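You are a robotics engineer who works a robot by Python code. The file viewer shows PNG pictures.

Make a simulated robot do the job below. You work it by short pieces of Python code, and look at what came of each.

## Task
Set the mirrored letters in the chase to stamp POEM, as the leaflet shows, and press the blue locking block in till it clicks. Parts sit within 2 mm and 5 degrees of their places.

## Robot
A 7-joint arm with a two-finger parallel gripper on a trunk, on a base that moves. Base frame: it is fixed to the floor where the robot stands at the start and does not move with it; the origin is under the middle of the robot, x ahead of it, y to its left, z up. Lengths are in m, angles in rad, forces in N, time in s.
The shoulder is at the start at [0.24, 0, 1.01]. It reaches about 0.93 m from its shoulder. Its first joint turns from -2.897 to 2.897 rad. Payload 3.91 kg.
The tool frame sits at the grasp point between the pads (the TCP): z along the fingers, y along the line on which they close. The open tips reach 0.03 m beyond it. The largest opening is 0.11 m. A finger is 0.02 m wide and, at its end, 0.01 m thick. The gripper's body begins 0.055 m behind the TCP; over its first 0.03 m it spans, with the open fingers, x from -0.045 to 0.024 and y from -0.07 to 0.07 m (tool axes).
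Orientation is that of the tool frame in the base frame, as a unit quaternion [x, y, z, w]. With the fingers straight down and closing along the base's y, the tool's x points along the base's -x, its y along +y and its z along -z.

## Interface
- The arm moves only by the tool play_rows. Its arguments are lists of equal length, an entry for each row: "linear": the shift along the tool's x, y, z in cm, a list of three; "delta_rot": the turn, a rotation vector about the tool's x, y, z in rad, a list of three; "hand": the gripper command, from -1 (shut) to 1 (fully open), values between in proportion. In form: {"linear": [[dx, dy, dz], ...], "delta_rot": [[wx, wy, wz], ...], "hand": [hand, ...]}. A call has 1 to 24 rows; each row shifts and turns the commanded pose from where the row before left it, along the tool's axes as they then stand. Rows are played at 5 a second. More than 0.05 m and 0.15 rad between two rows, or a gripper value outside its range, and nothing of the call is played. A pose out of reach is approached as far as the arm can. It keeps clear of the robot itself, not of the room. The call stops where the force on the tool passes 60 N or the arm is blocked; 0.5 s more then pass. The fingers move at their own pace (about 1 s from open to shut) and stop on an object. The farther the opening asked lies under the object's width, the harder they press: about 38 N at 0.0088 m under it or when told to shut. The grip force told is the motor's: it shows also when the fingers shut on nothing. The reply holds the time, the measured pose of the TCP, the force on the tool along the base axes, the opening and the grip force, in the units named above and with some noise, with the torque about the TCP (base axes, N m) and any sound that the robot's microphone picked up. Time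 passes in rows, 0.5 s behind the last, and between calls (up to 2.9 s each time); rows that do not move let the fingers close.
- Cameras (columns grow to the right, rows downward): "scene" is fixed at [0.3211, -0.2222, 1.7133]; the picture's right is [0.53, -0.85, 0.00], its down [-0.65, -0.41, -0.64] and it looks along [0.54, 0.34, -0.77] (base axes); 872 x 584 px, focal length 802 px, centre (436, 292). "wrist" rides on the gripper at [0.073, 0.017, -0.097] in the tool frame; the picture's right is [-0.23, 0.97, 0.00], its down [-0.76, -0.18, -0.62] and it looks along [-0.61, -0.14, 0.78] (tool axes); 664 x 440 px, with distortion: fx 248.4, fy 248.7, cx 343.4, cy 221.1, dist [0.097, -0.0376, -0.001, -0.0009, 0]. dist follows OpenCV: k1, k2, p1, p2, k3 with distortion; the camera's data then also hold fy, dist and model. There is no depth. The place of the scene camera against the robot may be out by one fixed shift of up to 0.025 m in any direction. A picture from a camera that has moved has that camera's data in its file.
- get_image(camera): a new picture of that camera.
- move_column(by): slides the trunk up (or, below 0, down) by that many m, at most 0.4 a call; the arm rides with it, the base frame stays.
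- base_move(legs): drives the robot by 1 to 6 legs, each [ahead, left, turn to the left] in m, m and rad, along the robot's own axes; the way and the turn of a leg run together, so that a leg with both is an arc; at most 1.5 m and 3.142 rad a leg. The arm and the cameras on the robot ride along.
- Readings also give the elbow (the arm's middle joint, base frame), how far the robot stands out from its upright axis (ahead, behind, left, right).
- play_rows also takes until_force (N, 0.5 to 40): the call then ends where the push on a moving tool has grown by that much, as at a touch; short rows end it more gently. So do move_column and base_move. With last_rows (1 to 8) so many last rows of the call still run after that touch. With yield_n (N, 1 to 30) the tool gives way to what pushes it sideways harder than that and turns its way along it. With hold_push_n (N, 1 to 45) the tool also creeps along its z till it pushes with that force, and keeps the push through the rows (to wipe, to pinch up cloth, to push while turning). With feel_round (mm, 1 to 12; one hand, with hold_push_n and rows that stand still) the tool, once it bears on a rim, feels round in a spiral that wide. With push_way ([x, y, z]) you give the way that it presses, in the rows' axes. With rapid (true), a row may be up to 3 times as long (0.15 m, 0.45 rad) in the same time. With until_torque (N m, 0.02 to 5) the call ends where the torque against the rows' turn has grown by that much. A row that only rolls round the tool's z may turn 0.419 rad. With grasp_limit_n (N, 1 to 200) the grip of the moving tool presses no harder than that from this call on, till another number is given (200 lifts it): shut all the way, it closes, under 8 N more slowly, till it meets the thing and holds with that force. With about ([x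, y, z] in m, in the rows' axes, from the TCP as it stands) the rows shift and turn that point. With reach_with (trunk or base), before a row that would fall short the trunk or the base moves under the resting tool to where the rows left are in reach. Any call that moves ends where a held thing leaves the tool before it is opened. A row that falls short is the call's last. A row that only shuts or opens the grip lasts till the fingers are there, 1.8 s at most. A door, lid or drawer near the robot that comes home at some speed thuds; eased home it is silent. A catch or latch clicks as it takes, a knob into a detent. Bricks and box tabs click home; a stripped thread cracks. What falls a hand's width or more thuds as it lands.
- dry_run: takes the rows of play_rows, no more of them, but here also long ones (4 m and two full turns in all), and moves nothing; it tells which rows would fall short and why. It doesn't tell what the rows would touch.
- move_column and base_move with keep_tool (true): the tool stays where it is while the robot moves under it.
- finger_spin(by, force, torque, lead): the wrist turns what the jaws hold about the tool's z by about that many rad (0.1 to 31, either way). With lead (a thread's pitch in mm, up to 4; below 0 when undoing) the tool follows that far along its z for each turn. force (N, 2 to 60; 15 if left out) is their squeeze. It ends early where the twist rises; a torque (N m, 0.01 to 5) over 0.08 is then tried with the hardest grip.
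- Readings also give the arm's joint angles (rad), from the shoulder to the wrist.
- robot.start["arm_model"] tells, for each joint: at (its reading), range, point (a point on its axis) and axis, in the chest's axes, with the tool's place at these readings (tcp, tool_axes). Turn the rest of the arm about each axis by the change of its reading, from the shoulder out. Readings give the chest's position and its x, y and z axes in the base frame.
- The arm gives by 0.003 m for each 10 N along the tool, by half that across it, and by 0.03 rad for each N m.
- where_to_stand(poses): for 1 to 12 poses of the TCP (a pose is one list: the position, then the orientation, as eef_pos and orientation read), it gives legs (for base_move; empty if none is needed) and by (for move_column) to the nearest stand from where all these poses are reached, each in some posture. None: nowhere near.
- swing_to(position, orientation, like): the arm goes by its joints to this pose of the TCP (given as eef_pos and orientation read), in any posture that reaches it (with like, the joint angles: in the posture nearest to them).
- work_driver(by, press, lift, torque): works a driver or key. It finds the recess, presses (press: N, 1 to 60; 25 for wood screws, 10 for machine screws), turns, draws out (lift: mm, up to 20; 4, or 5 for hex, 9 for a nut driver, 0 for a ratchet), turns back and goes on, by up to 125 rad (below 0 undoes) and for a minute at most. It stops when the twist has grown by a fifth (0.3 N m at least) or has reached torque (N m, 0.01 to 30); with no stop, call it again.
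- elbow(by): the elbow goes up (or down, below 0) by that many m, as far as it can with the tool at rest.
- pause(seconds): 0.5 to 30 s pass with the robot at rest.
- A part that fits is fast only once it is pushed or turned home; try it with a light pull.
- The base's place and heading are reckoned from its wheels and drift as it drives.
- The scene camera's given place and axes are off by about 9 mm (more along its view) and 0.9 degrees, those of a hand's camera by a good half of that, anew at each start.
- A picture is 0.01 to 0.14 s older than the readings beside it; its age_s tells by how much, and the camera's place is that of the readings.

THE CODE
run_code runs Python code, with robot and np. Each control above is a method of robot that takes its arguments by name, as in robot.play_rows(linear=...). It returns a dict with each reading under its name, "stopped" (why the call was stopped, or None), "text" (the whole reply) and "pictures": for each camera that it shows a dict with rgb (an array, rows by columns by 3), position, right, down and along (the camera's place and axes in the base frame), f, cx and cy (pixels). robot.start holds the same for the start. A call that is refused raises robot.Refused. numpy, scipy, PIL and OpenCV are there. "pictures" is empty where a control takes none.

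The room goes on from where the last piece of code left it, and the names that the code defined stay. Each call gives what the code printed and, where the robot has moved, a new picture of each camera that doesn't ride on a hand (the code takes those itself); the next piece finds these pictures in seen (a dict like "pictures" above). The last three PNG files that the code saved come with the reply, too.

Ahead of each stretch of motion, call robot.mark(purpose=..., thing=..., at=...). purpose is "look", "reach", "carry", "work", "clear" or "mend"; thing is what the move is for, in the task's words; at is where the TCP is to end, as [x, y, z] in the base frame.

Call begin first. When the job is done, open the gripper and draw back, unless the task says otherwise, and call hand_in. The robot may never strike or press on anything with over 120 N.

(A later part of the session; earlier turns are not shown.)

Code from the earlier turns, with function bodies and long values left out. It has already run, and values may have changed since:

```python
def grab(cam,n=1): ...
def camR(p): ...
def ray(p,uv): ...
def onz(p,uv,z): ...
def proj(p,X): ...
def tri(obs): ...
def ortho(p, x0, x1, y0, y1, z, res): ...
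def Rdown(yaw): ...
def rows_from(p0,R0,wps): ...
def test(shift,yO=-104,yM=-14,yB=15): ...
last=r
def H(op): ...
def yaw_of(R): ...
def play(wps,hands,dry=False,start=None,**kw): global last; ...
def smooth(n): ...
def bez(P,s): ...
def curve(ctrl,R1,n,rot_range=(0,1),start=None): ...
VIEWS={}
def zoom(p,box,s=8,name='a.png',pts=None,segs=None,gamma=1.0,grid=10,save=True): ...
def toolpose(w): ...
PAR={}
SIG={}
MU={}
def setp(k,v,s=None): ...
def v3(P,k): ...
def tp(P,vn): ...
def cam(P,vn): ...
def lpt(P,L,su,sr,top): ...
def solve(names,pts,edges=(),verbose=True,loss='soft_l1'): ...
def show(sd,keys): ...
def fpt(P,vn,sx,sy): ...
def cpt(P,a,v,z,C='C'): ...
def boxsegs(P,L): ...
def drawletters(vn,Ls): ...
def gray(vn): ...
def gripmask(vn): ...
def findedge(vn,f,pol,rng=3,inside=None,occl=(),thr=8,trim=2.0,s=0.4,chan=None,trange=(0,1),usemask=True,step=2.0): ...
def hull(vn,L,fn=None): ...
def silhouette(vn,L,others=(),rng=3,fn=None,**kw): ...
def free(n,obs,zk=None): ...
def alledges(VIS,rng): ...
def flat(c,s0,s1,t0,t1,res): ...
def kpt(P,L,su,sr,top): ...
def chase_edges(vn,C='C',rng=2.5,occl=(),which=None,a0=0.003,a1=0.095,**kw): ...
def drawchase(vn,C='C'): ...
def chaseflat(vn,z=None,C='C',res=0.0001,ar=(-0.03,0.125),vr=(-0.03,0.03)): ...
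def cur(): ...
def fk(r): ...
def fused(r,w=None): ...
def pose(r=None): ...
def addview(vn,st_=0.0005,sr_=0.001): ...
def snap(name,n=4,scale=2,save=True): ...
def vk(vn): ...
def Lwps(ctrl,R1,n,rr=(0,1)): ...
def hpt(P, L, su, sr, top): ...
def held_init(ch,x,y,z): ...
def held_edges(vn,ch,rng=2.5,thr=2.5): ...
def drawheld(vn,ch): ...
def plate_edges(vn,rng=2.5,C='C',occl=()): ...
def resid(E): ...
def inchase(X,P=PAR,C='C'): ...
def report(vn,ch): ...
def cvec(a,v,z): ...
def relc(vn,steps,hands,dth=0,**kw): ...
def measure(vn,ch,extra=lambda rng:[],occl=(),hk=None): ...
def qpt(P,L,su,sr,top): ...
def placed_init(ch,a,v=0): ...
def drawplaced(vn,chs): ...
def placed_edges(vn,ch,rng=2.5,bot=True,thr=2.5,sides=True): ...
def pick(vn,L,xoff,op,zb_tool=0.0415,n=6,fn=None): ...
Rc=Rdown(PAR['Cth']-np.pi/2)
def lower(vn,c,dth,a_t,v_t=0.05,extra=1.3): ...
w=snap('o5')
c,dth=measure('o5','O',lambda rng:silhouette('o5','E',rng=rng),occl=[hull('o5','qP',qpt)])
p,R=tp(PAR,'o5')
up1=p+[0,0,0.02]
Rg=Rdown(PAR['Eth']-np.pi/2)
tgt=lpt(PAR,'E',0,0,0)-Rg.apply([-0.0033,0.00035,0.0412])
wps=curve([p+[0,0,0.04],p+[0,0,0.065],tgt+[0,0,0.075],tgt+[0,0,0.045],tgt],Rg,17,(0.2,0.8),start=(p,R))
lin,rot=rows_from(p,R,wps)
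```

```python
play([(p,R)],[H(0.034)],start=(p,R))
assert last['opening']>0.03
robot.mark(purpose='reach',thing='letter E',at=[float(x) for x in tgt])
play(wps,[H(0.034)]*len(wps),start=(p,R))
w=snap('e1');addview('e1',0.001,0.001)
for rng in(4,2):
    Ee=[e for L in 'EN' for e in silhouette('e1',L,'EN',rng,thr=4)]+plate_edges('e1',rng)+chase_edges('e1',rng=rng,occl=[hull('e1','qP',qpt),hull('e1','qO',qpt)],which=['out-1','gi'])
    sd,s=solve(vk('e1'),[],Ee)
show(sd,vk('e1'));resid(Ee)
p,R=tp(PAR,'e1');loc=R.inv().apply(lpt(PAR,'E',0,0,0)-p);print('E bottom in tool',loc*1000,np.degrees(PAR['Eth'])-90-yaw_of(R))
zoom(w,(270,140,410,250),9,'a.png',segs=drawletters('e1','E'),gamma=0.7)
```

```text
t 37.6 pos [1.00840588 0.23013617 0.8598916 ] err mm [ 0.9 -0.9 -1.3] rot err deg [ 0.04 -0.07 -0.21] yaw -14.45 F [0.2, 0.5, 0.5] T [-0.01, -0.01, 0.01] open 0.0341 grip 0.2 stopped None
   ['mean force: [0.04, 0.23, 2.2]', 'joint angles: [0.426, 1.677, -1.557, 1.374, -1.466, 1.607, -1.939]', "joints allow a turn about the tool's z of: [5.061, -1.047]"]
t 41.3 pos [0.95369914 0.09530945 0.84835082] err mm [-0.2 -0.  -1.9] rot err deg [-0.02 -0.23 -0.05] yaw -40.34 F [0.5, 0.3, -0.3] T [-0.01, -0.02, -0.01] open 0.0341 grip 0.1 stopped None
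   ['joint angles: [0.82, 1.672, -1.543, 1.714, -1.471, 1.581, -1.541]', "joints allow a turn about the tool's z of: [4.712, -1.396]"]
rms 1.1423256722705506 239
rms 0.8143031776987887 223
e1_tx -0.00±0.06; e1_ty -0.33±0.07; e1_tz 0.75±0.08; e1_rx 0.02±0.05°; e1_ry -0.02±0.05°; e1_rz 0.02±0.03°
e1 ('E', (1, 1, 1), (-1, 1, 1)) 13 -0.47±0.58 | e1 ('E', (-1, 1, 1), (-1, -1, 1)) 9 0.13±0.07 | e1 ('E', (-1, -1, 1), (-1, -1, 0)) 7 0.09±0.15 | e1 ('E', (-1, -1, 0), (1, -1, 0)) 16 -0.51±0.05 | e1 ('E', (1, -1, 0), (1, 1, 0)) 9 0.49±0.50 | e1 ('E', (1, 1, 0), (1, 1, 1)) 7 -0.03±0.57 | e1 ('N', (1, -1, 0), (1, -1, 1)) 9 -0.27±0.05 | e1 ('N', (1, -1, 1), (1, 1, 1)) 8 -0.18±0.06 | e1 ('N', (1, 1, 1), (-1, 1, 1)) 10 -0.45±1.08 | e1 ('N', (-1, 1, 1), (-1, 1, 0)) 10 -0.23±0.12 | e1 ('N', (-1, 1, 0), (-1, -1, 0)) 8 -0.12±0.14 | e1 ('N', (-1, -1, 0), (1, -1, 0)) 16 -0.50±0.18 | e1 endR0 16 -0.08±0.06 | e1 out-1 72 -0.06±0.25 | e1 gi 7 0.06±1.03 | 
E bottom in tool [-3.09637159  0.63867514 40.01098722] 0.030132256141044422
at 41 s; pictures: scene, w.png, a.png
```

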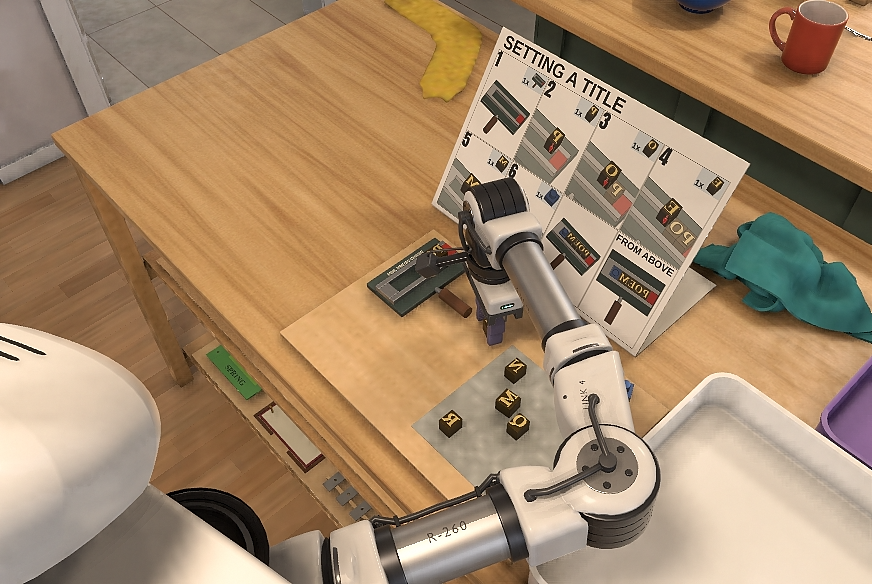

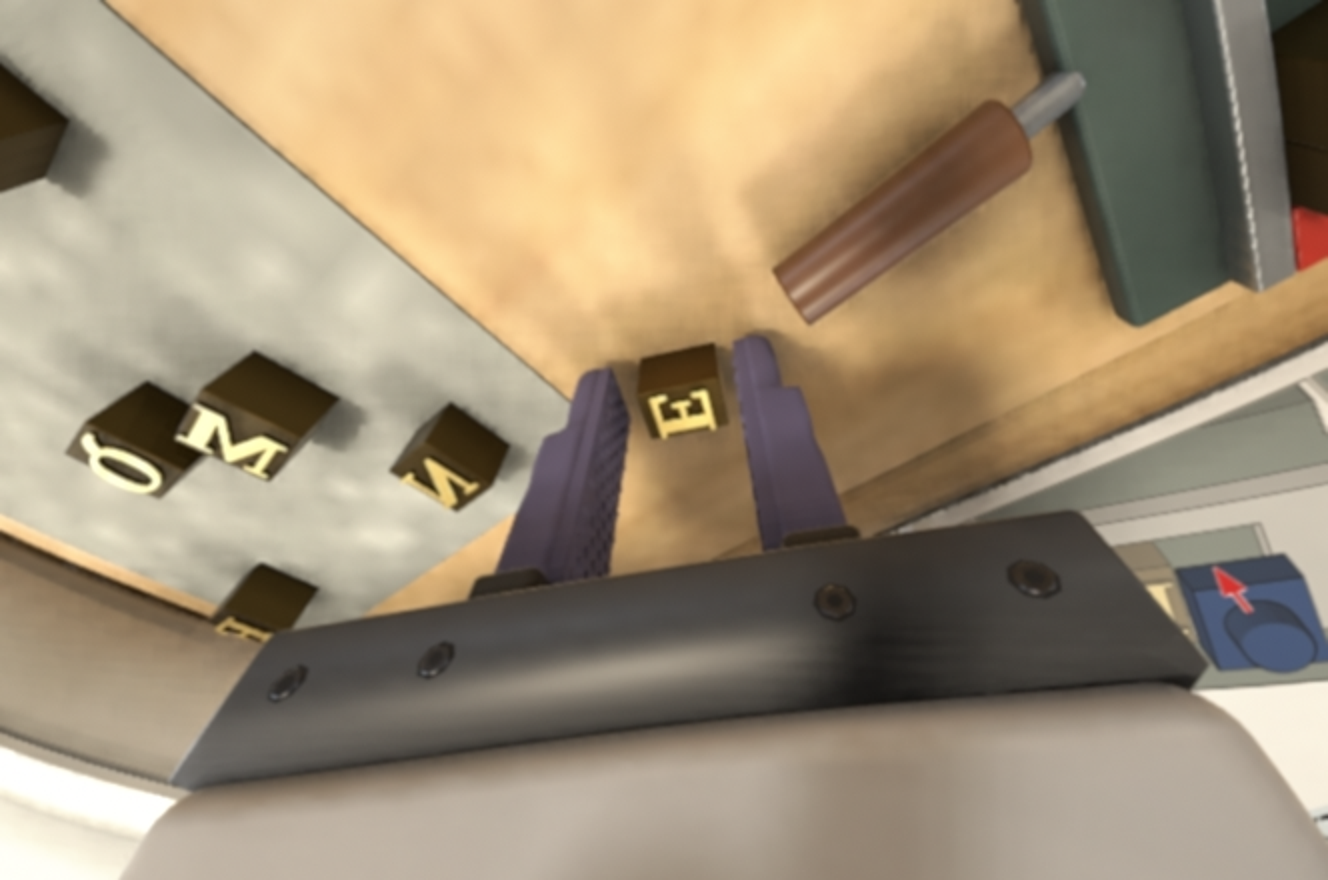

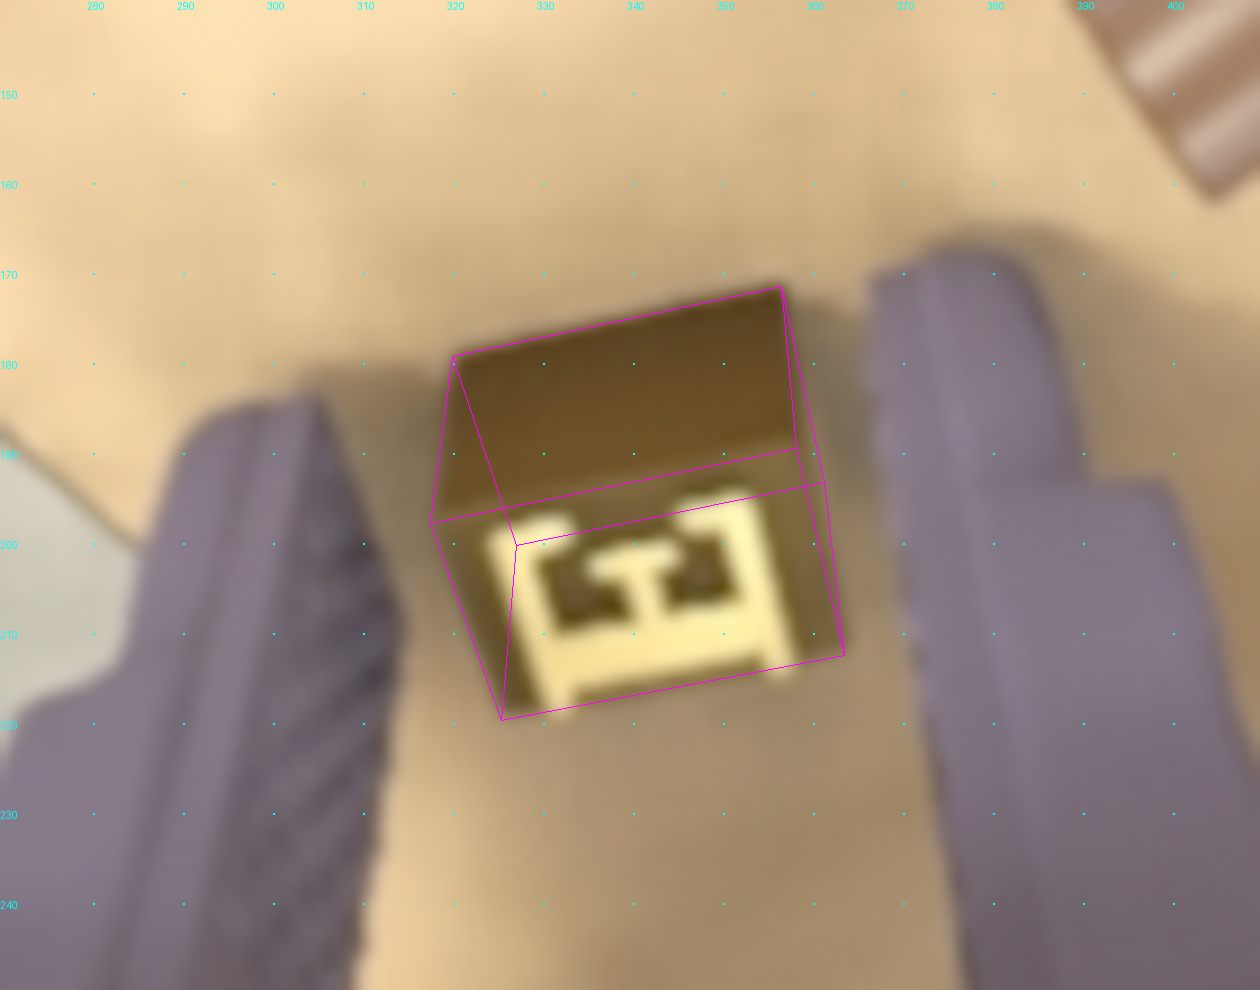

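```python
q=p+R.apply([0,0.0003,-0.0009])
play([(q,R)]*2,[H(0.029),-1],start=(p,R))
assert 0.021<last['opening']<0.025
w=snap('e2',save=False);addview('e2',0.001,0.001)
for rng in(3,2):
    Ee=[e for L in 'NMQ' for e in silhouette('e2',L,'NMQ',rng,thr=4)]+plate_edges('e2',rng)+chase_edges('e2',rng=rng,occl=[hull('e2','qP',qpt),hull('e2','qO',qpt)],which=['out-1'])
    sd,s=solve(vk('e2'),[],Ee)
p,R=tp(PAR,'e2');loc=R.inv().apply(lpt(PAR,'E',0,0,0)-p);print('E bottom in tool',loc*1000)
hk=held_init('E',loc[0],0.00025,loc[2])
aE=0.0344+0.0002+PAR['Ew']/2
place=cpt(PAR,aE-loc[0],-0.00025,PAR['zf']+loc[2])
hov=place+cvec(0.003,0,PAR['zr']-PAR['zf']+0.005)
wps=curve([p+[0,0,0.065],hov+cvec(0.012,-0.03,0.035),hov+cvec(0.004,0,0.025),hov],Rc,14,(0.05,0.9),start=(p,R))
print(np.array([np.r_[x[0]-p,inchase(x[0])] for x in wps]).round(3))
r=play(wps,[-1]*len(wps),dry=True,start=(p,R))
zoom(VIEWS['e1'],(560,0,664,170),8,'b.png',gamma=0.5,segs=drawplaced('e1','PO')+drawchase('e1'))
```

```text
t 42.6 pos [0.95293601 0.09584335 0.84899705] err mm [-0.9  0.6 -1. ] rot err deg [-0.02  0.03 -0.05] yaw -40.37 F [0.3, -0.1, -0.1] T [-0.01, 0.01, 0.0] open 0.0233 grip 21.4 stopped None
   ['joint angles: [0.82, 1.672, -1.543, 1.714, -1.47, 1.581, -1.541]', "joints allow a turn about the tool's z of: [4.712, -1.396]"]
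rms 0.58686939297029 280
rms 0.6158131661484316 279
E bottom in tool [-3.26173918  0.70672948 40.58136518]
[[ 0.     0.     0.003  0.047 -0.145  0.044]
 [ 0.     0.002  0.013  0.047 -0.143  0.053]
 [ 0.001  0.008  0.024  0.048 -0.137  0.065]
 [ 0.003  0.02   0.036  0.049 -0.125  0.077]
 [ 0.006  0.039  0.046  0.051 -0.105  0.086]
 [ 0.01   0.063  0.051  0.052 -0.082  0.092]
 [ 0.015  0.087  0.053  0.054 -0.057  0.093]
 [ 0.02   0.109  0.051  0.054 -0.035  0.092]
 [ 0.025  0.124  0.047  0.053 -0.019  0.087]
 [ 0.029  0.134  0.041  0.052 -0.008  0.082]
 [ 0.031  0.139  0.035  0.051 -0.003  0.076]
 [ 0.033  0.141  0.03   0.05  -0.001  0.071]
 [ 0.034  0.141  0.026  0.049 -0.     0.067]
 [ 0.034  0.141  0.025  0.049 -0.     0.066]]
dry: every row is in reach
at 43 s; pictures: scene, b.png
```

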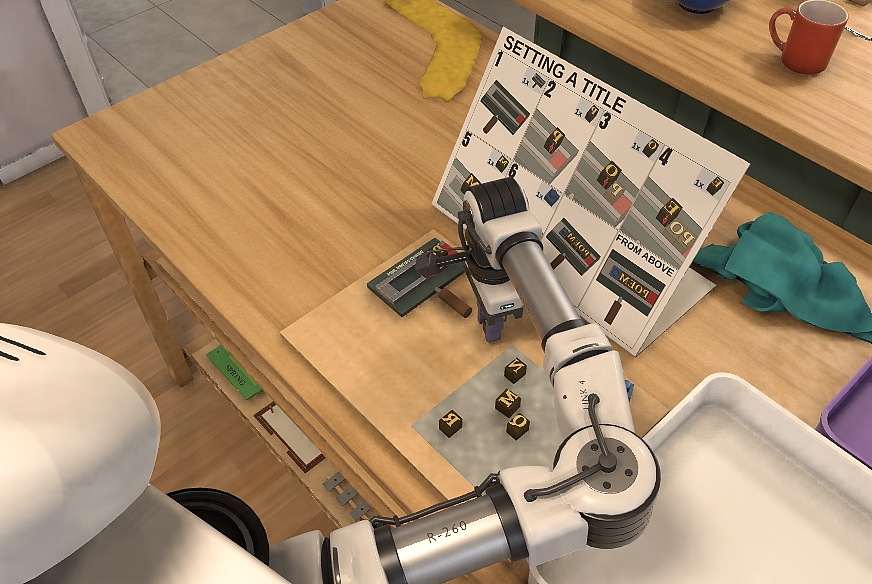

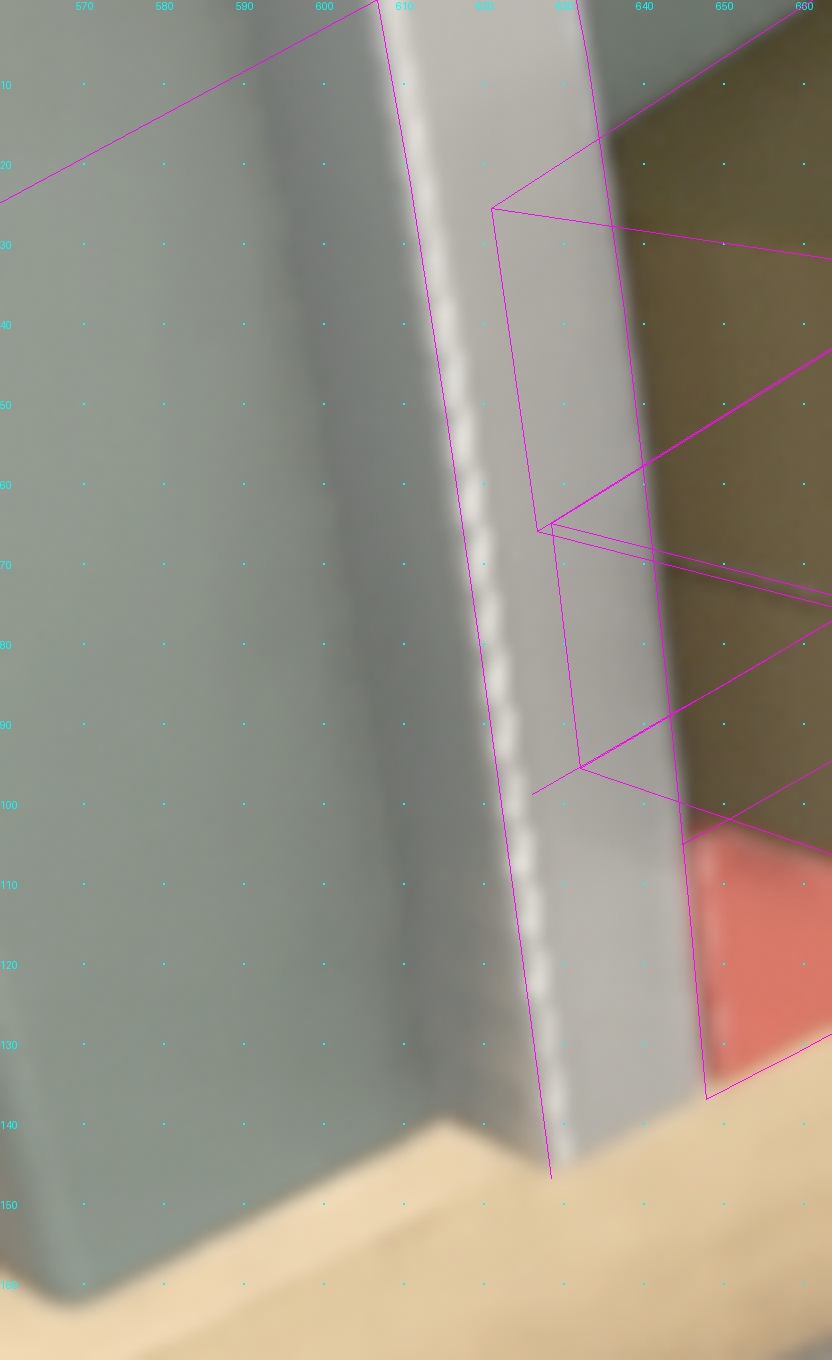

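```python
hk=held_init('E',-0.0032,0.00025,0.0403)
robot.mark(purpose='carry',thing='letter E',at=[float(x) for x in place])
play(wps,[-1]*len(wps),start=(p,R));w=snap('e3');addview('e3',0.001,0.001)
def endG(vn,rng):
    e=findedge(vn,lambda P:(cpt(P,P['cl']+P['sg'],-0.011,P['zr']),cpt(P,P['cl']+P['sg'],0.011,P['zr'])),-1,rng,cpt(PAR,.105,0,PAR['zr']),s=0.8)
    if e: e['tag']='go';return [e]
    return []
c,dth=measure('e3','E',lambda rng:silhouette('e3','N',rng=rng),occl=[hull('e3','qP',qpt),hull('e3','qO',qpt)])
```

```text
t 45.7 pos [0.98758753 0.23593711 0.87351116] err mm [ 0.  -0.  -1.2] rot err deg [-0.09  0.02 -0.13] yaw -14.6 F [0.8, -0.2, -0.7] T [-0.01, 0.01, -0.02] open 0.0233 grip 21.4 stopped None
   ['joint angles: [0.45, 1.698, -1.532, 1.454, -1.449, 1.625, -1.876]', "joints allow a turn about the tool's z of: [5.061, -1.047]"]
rms 0.6199305573119556 376
rms 0.3061592974201358 374
e3_tx 0.03±0.09; e3_ty 0.24±0.06; e3_tz 0.37±0.18; e3_rx 0.01±0.05°; e3_ry -0.00±0.05°; e3_rz -0.05±0.03°; HEx -2.46±0.19; HEy 0.53±0.14; HEz 40.39±0.30; HE_rz -0.13±0.37°; HE_rp -0.19±0.27°
e3 in-1 29 0.11±0.13 | e3 out-1 67 0.07±0.19 | e3 in1 29 -0.14±0.11 | e3 out1 46 -0.02±0.12 | e3 gi 19 0.07±0.07 | e3 endR0 4 0.01±0.02 | e3 side1 46 -0.09±0.44 | e3 side0b 31 0.14±0.10 | e3 ('N', (1, -1, 0), (1, -1, 1)) 13 -0.18±0.03 | e3 ('N', (1, -1, 1), (1, 1, 1)) 8 -0.25±0.04 | e3 ('N', (1, 1, 1), (-1, 1, 1)) 5 -0.08±0.51 | e3 ('N', (-1, 1, 1), (-1, 1, 0)) 7 -0.33±0.08 | e3 ('N', (-1, 1, 0), (-1, -1, 0)) 7 0.05±0.14 | e3 ('N', (-1, -1, 0), (1, -1, 0)) 17 -0.09±0.16 | e3 bot 15 0.11±0.12 | e3 topnear 12 0.12±0.10 | e3 vl 6 0.01±0.25 | e3 vr 2 -0.10±0.62 | 
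held bottom centre in chase (a,v,z) mm [46.49  0.46 24.39] turn -0.05 gap side a 38.42
at 46 s; pictures: scene, w.png, a.png
```

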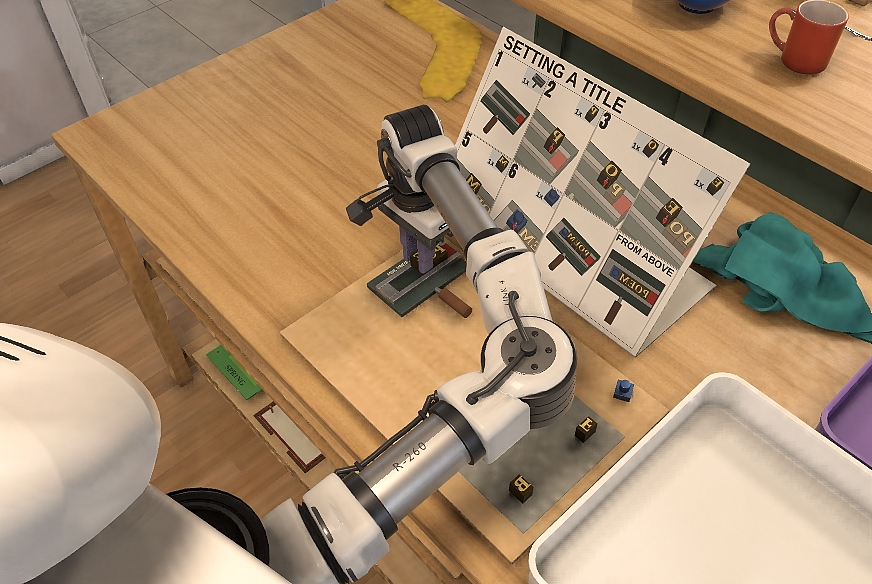

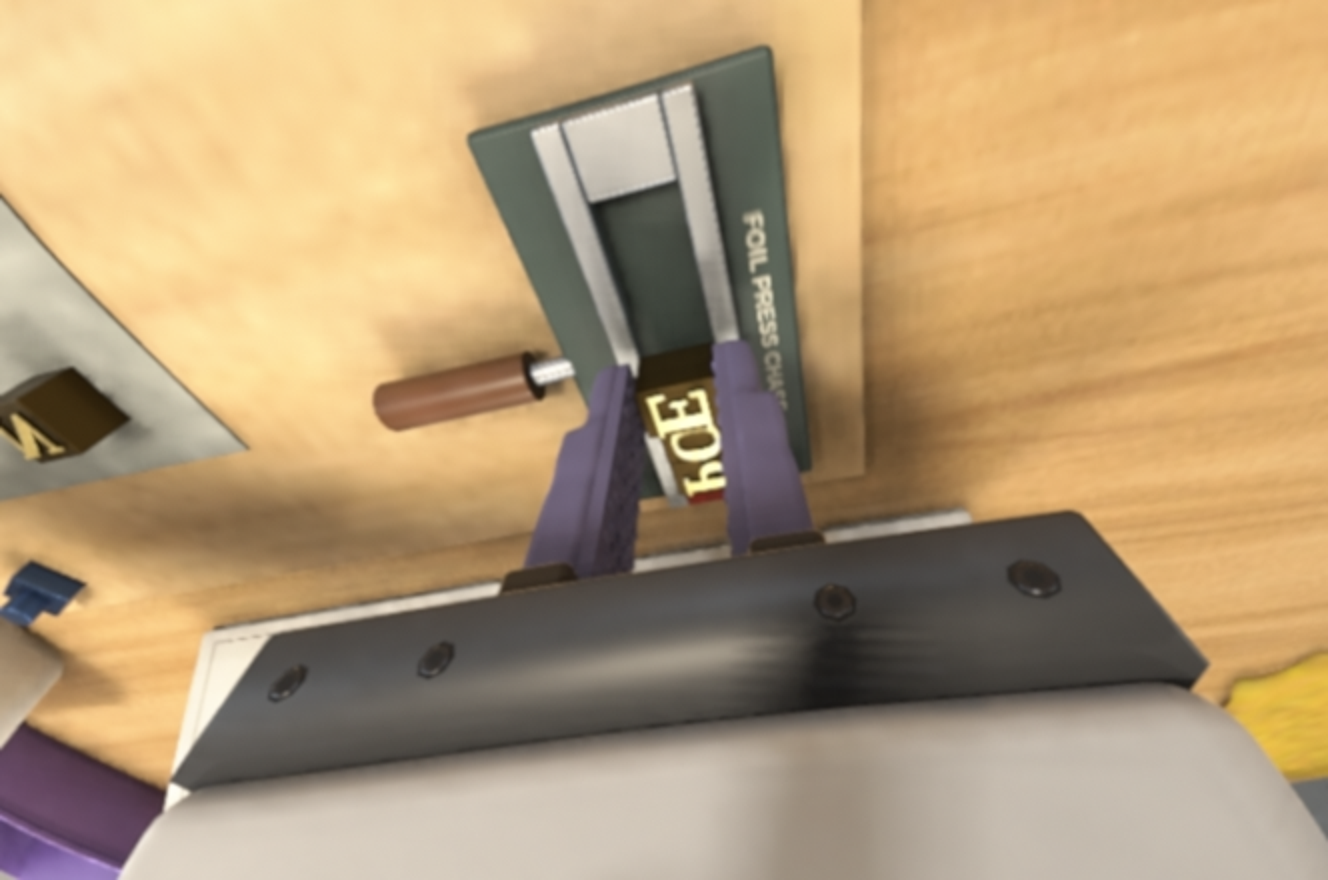

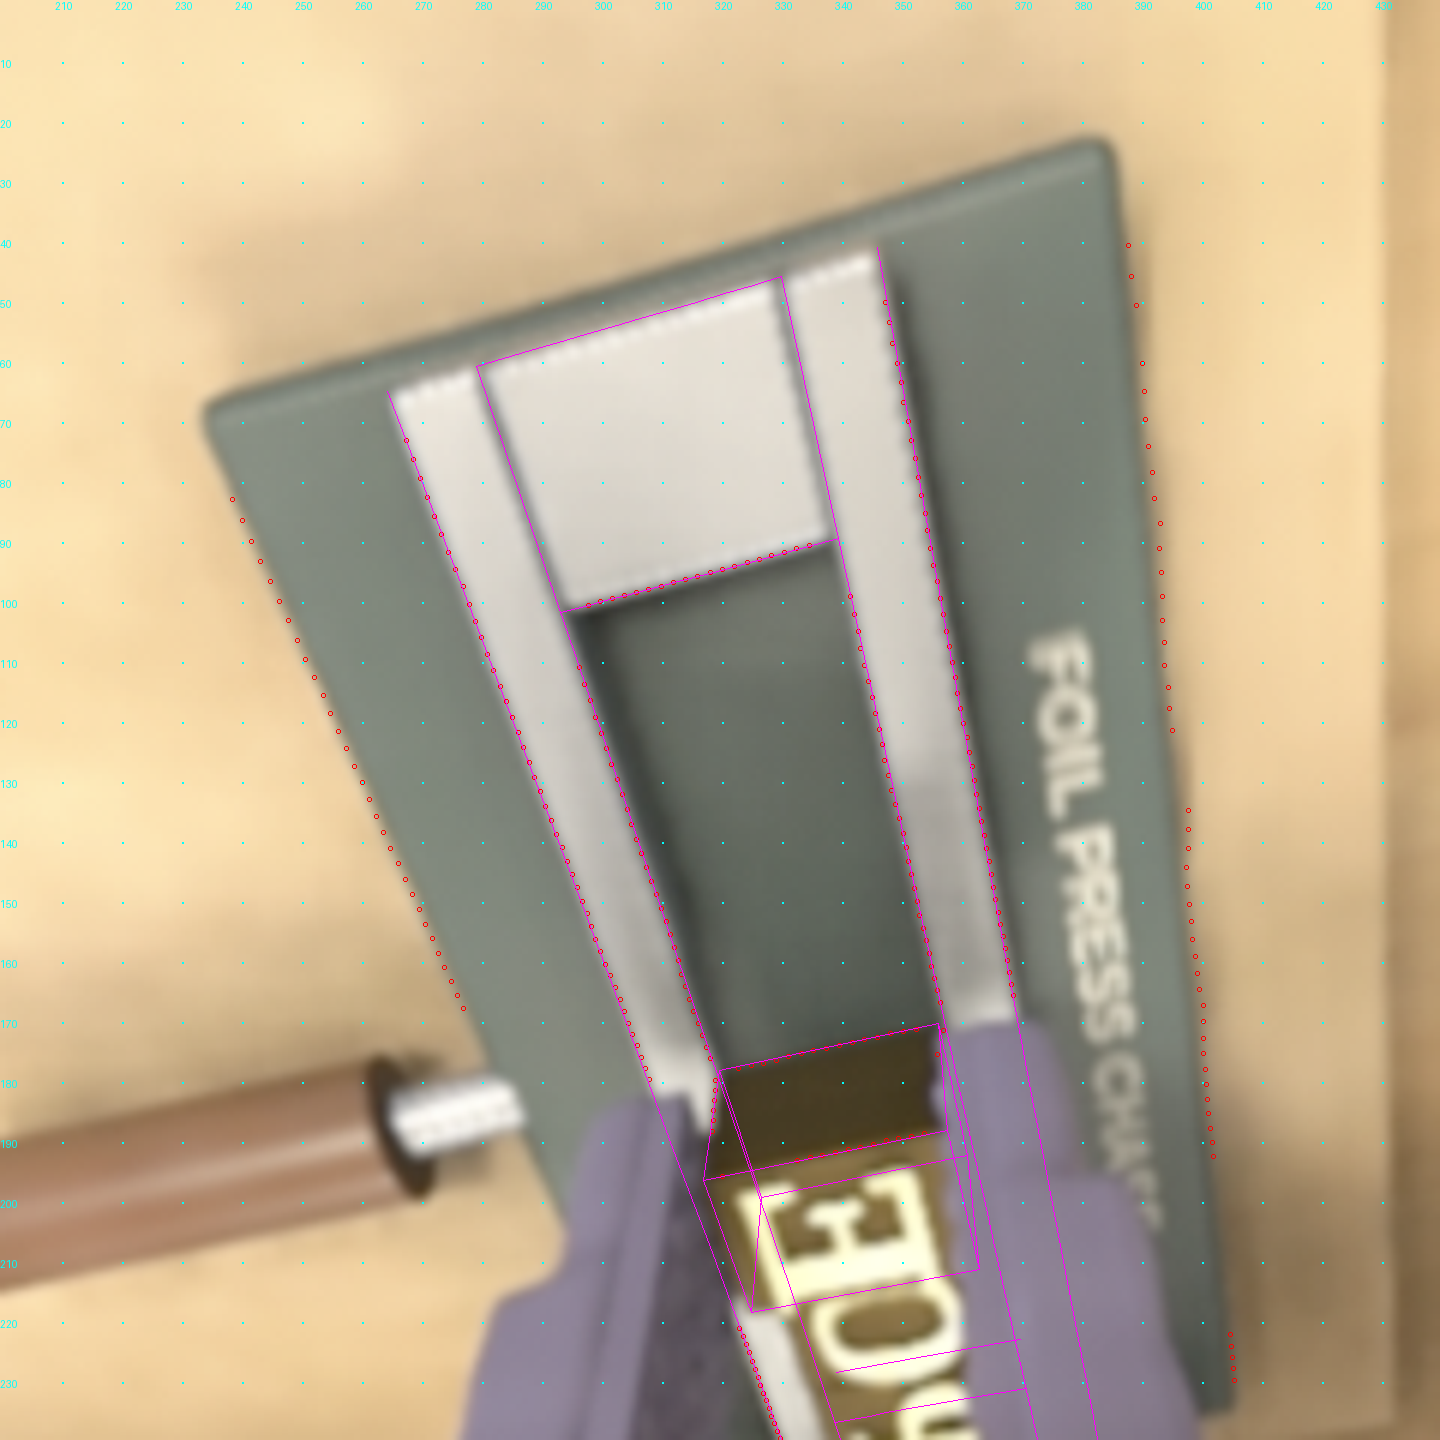

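```python
lower('e3',c,dth,42.1,v_t=0.15,extra=1.0)
w=snap('e4');addview('e4',0.001,0.001)
c,dth=measure('e4','E',lambda rng:silhouette('e4','N',rng=rng),occl=[hull('e4','qP',qpt),hull('e4','qO',qpt)])
zoom(w,(300,160,390,270),12,'b.png',gamma=0.7,segs=drawplaced('e4','PO'))
```

```text
[[-1.32, -0.18, -1.09], [-2.5, -0.31, -2.54], [-3.16, -0.31, -4.07], [-3.51, -0.31, -5.57], [-3.82, -0.31, -7.37], [-4.13, -0.31, -9.37], [-4.35, -0.31, -11.39], [-4.39, -0.31, -12.49], [-4.39, -0.31, -13.39], [-4.39, -0.31, -13.89]]
t 47.5 pos [0.99136419 0.23491428 0.86798036] err mm [-0.4  0.1  8. ] rot err deg [ 0.11  0.06 -0.01] yaw -14.62 F [0.4, 0.7, -0.2] T [0.06, 0.01, 0.0] open 0.0233 grip 21.4 stopped stopped in row 6: the force on the tool changed by as much as was asked; the commanded pose now lies on the row's line, as far along as the tool got
   ['joint angles: [0.449, 1.689, -1.538, 1.442, -1.456, 1.618, -1.887]', "joints allow a turn about the tool's z of: [5.061, -1.047]", "stopped in row 6: the force on the tool changed by as much as was asked; the commanded pose now lies on the row's line, as far along as the tool got"]
rms 0.3036090143521197 380
rms 0.2795319273429932 382
e4_tx -0.08±0.08; e4_ty -0.31±0.06; e4_tz 0.48±0.18; e4_rx 0.01±0.05°; e4_ry 0.00±0.05°; e4_rz -0.04±0.03°; HEx -2.42±0.19; HEy 0.17±0.13; HEz 40.28±0.29; HE_rz 0.00±0.36°; HE_rp -0.20±0.27°
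e4 in-1 31 0.06±0.24 | e4 out-1 69 0.06±0.26 | e4 in1 32 -0.10±0.08 | e4 out1 50 -0.05±0.14 | e4 gi 20 0.06±0.08 | e4 endR0 3 0.01±0.01 | e4 side1 50 0.03±0.35 | e4 side0a 2 -0.13±0.01 | e4 side0b 33 0.10±0.12 | e4 ('N', (1, -1, 0), (1, -1, 1)) 14 -0.05±0.06 | e4 ('N', (1, -1, 1), (1, 1, 1)) 8 -0.13±0.05 | e4 ('N', (-1, 1, 0), (-1, -1, 0)) 7 -0.08±0.17 | e4 ('N', (-1, -1, 0), (1, -1, 0)) 18 -0.02±0.13 | e4 bot 14 0.15±0.09 | e4 topnear 13 0.12±0.15 | e4 vl 5 -0.27±0.47 | e4 vr 2 -0.53±0.48 | 
held bottom centre in chase (a,v,z) mm [42.65 -0.43 19.08] turn -0.18 gap side a 34.58
at 47 s; pictures: scene, w.png, a.png, b.png
```

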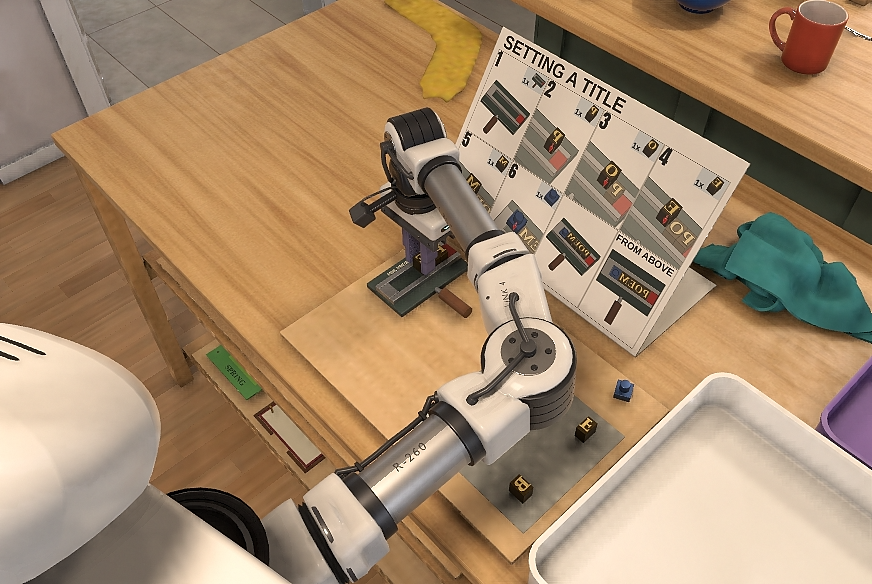

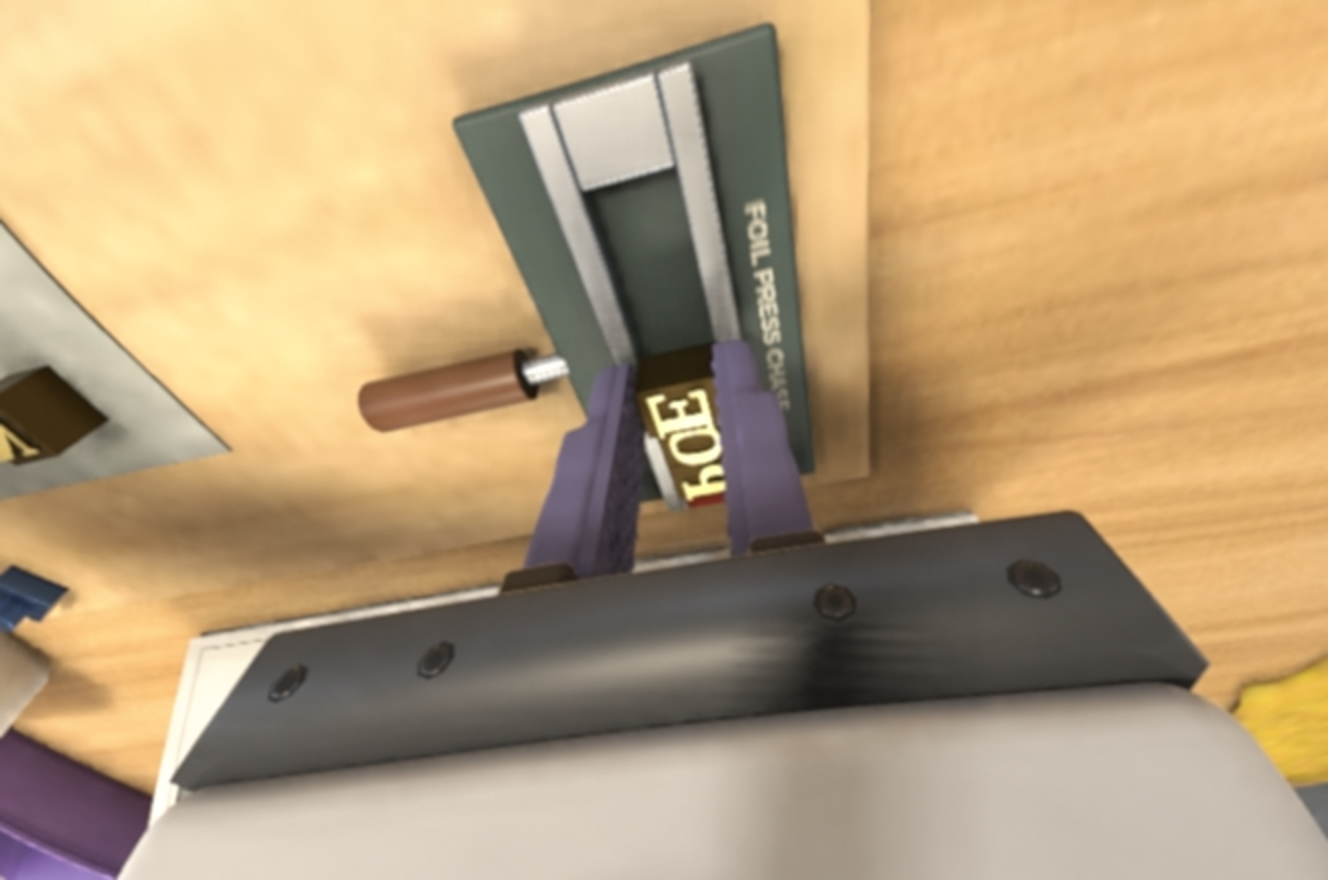

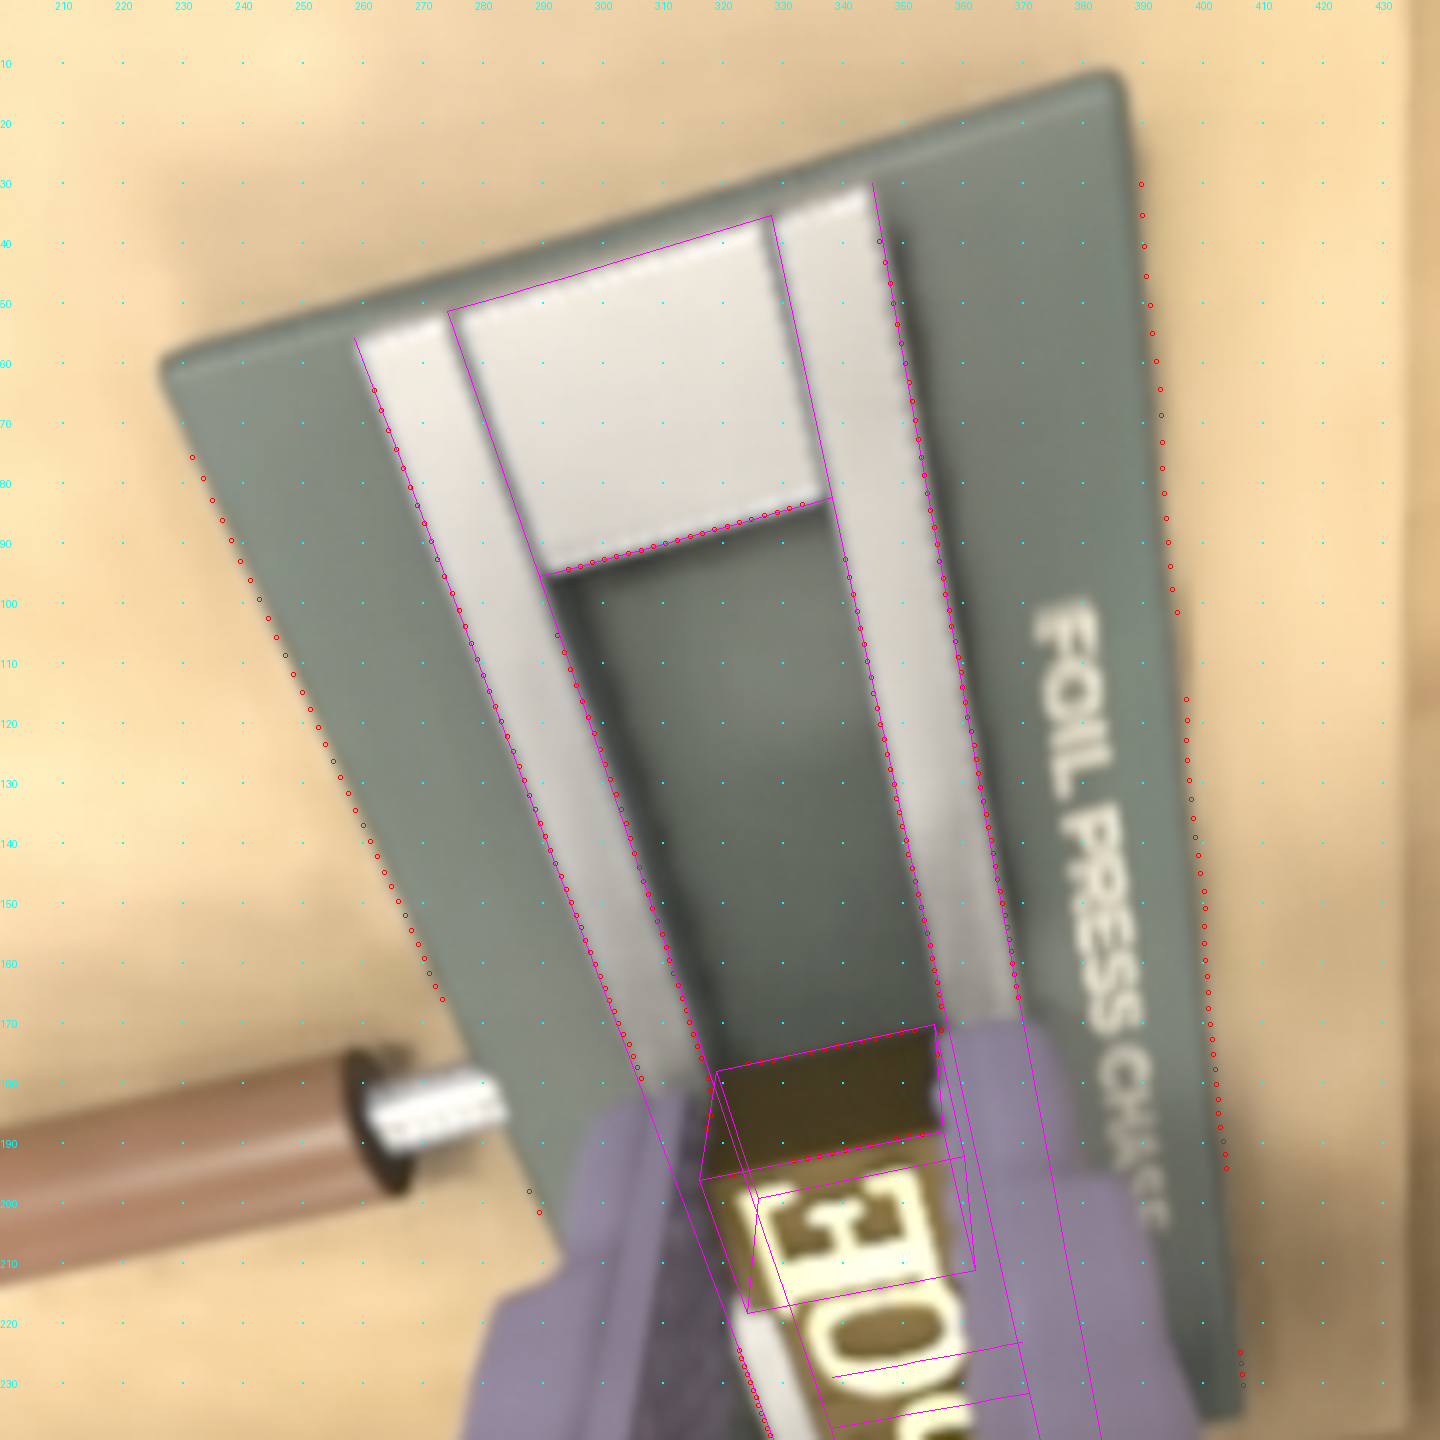

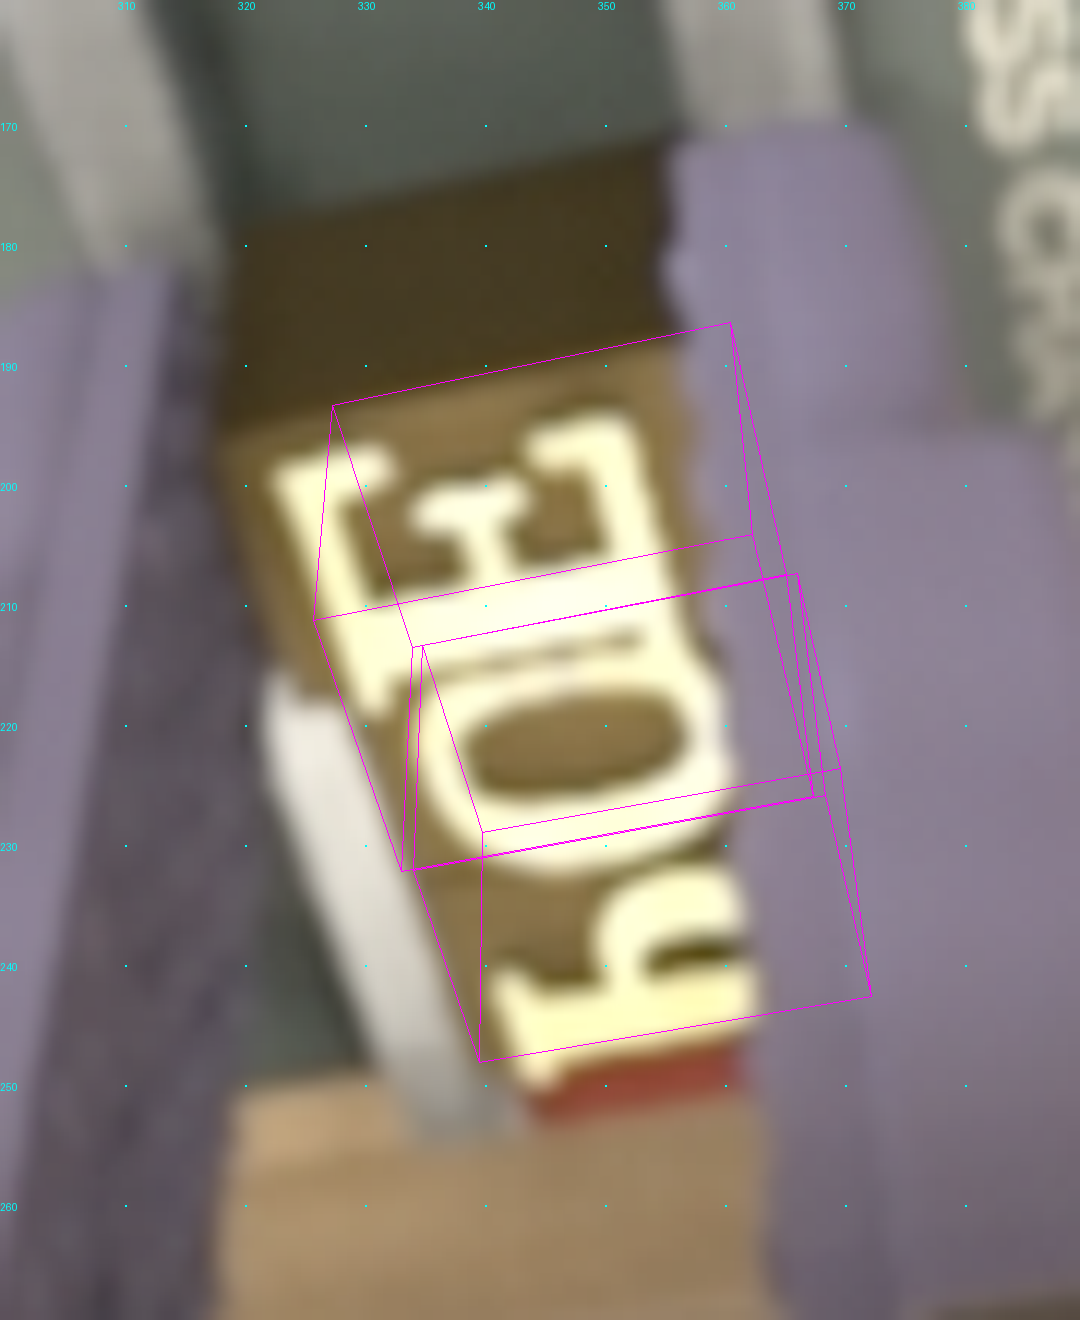

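```python
steps=[(0,0.55,0.3),(0,0.55,-0.6),(0,0.55,-2),(-0.1,0.5,-3.8),(-0.2,0.5,-5.6),(-0.2,0.5,-7),(-0.2,0.5,-7.9),(-0.2,0.5,-8.6)]
relc('e4',steps,[-1]*len(steps),until_force=3)
w=snap('e5');addview('e5',0.001,0.001)
SIG['HEy']=0.00003;MU['HEy']=0.00035
c,dth=measure('e5','E',lambda rng:silhouette('e5','N',rng=rng),occl=[hull('e5','qP',qpt),hull('e5','qO',qpt)])
```

```text
t 48.9 pos [0.99155853 0.23590797 0.86737624] err mm [-0.   0.9  7.5] rot err deg [-0.05  0.05  0.07] yaw -14.58 F [-0.4, 0.5, -0.6] T [-0.02, 0.02, -0.03] open 0.0233 grip 21.8 stopped stopped in row 4: the force on the tool changed by as much as was asked; the commanded pose now lies on the row's line, as far along as the tool got
   ['joint angles: [0.445, 1.689, -1.539, 1.44, -1.456, 1.618, -1.887]', "joints allow a turn about the tool's z of: [5.061, -1.047]", "stopped in row 4: the force on the tool changed by as much as was asked; the commanded pose now lies on the row's line, as far along as the tool got"]
rms 0.48330082052249695 379
rms 0.37728133934321323 384
e5_tx -0.04±0.08; e5_ty -0.74±0.06; e5_tz 0.42±0.18; e5_rx -0.01±0.05°; e5_ry 0.00±0.05°; e5_rz -0.08±0.03°; HEx -2.14±0.26; HEy 0.33±0.03; HEz 39.85±0.45; HE_rz -0.20±0.36°; HE_rp -0.22±0.28°
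e5 in-1 32 0.12±0.25 | e5 out-1 70 0.03±0.24 | e5 in1 31 -0.08±0.09 | e5 out1 50 -0.06±0.13 | e5 gi 20 0.08±0.09 | e5 endR0 2 0.05±0.03 | e5 side1 51 -0.09±0.46 | e5 side0a 3 -0.10±0.06 | e5 side0b 33 0.06±0.10 | e5 ('N', (1, -1, 0), (1, -1, 1)) 14 -0.07±0.07 | e5 ('N', (1, -1, 1), (1, 1, 1)) 8 -0.15±0.06 | e5 ('N', (-1, 1, 0), (-1, -1, 0)) 7 -0.08±0.17 | e5 ('N', (-1, -1, 0), (1, -1, 0)) 18 -0.05±0.14 | e5 bot 15 0.27±0.08 | e5 topnear 13 0.09±0.10 | e5 vl 4 -1.04±0.44 | e5 vr 2 -0.04±0.16 | 
held bottom centre in chase (a,v,z) mm [42.87  0.28 18.85] turn 0.01 gap side a 34.8
at 49 s; pictures: scene, w.png, a.png
```

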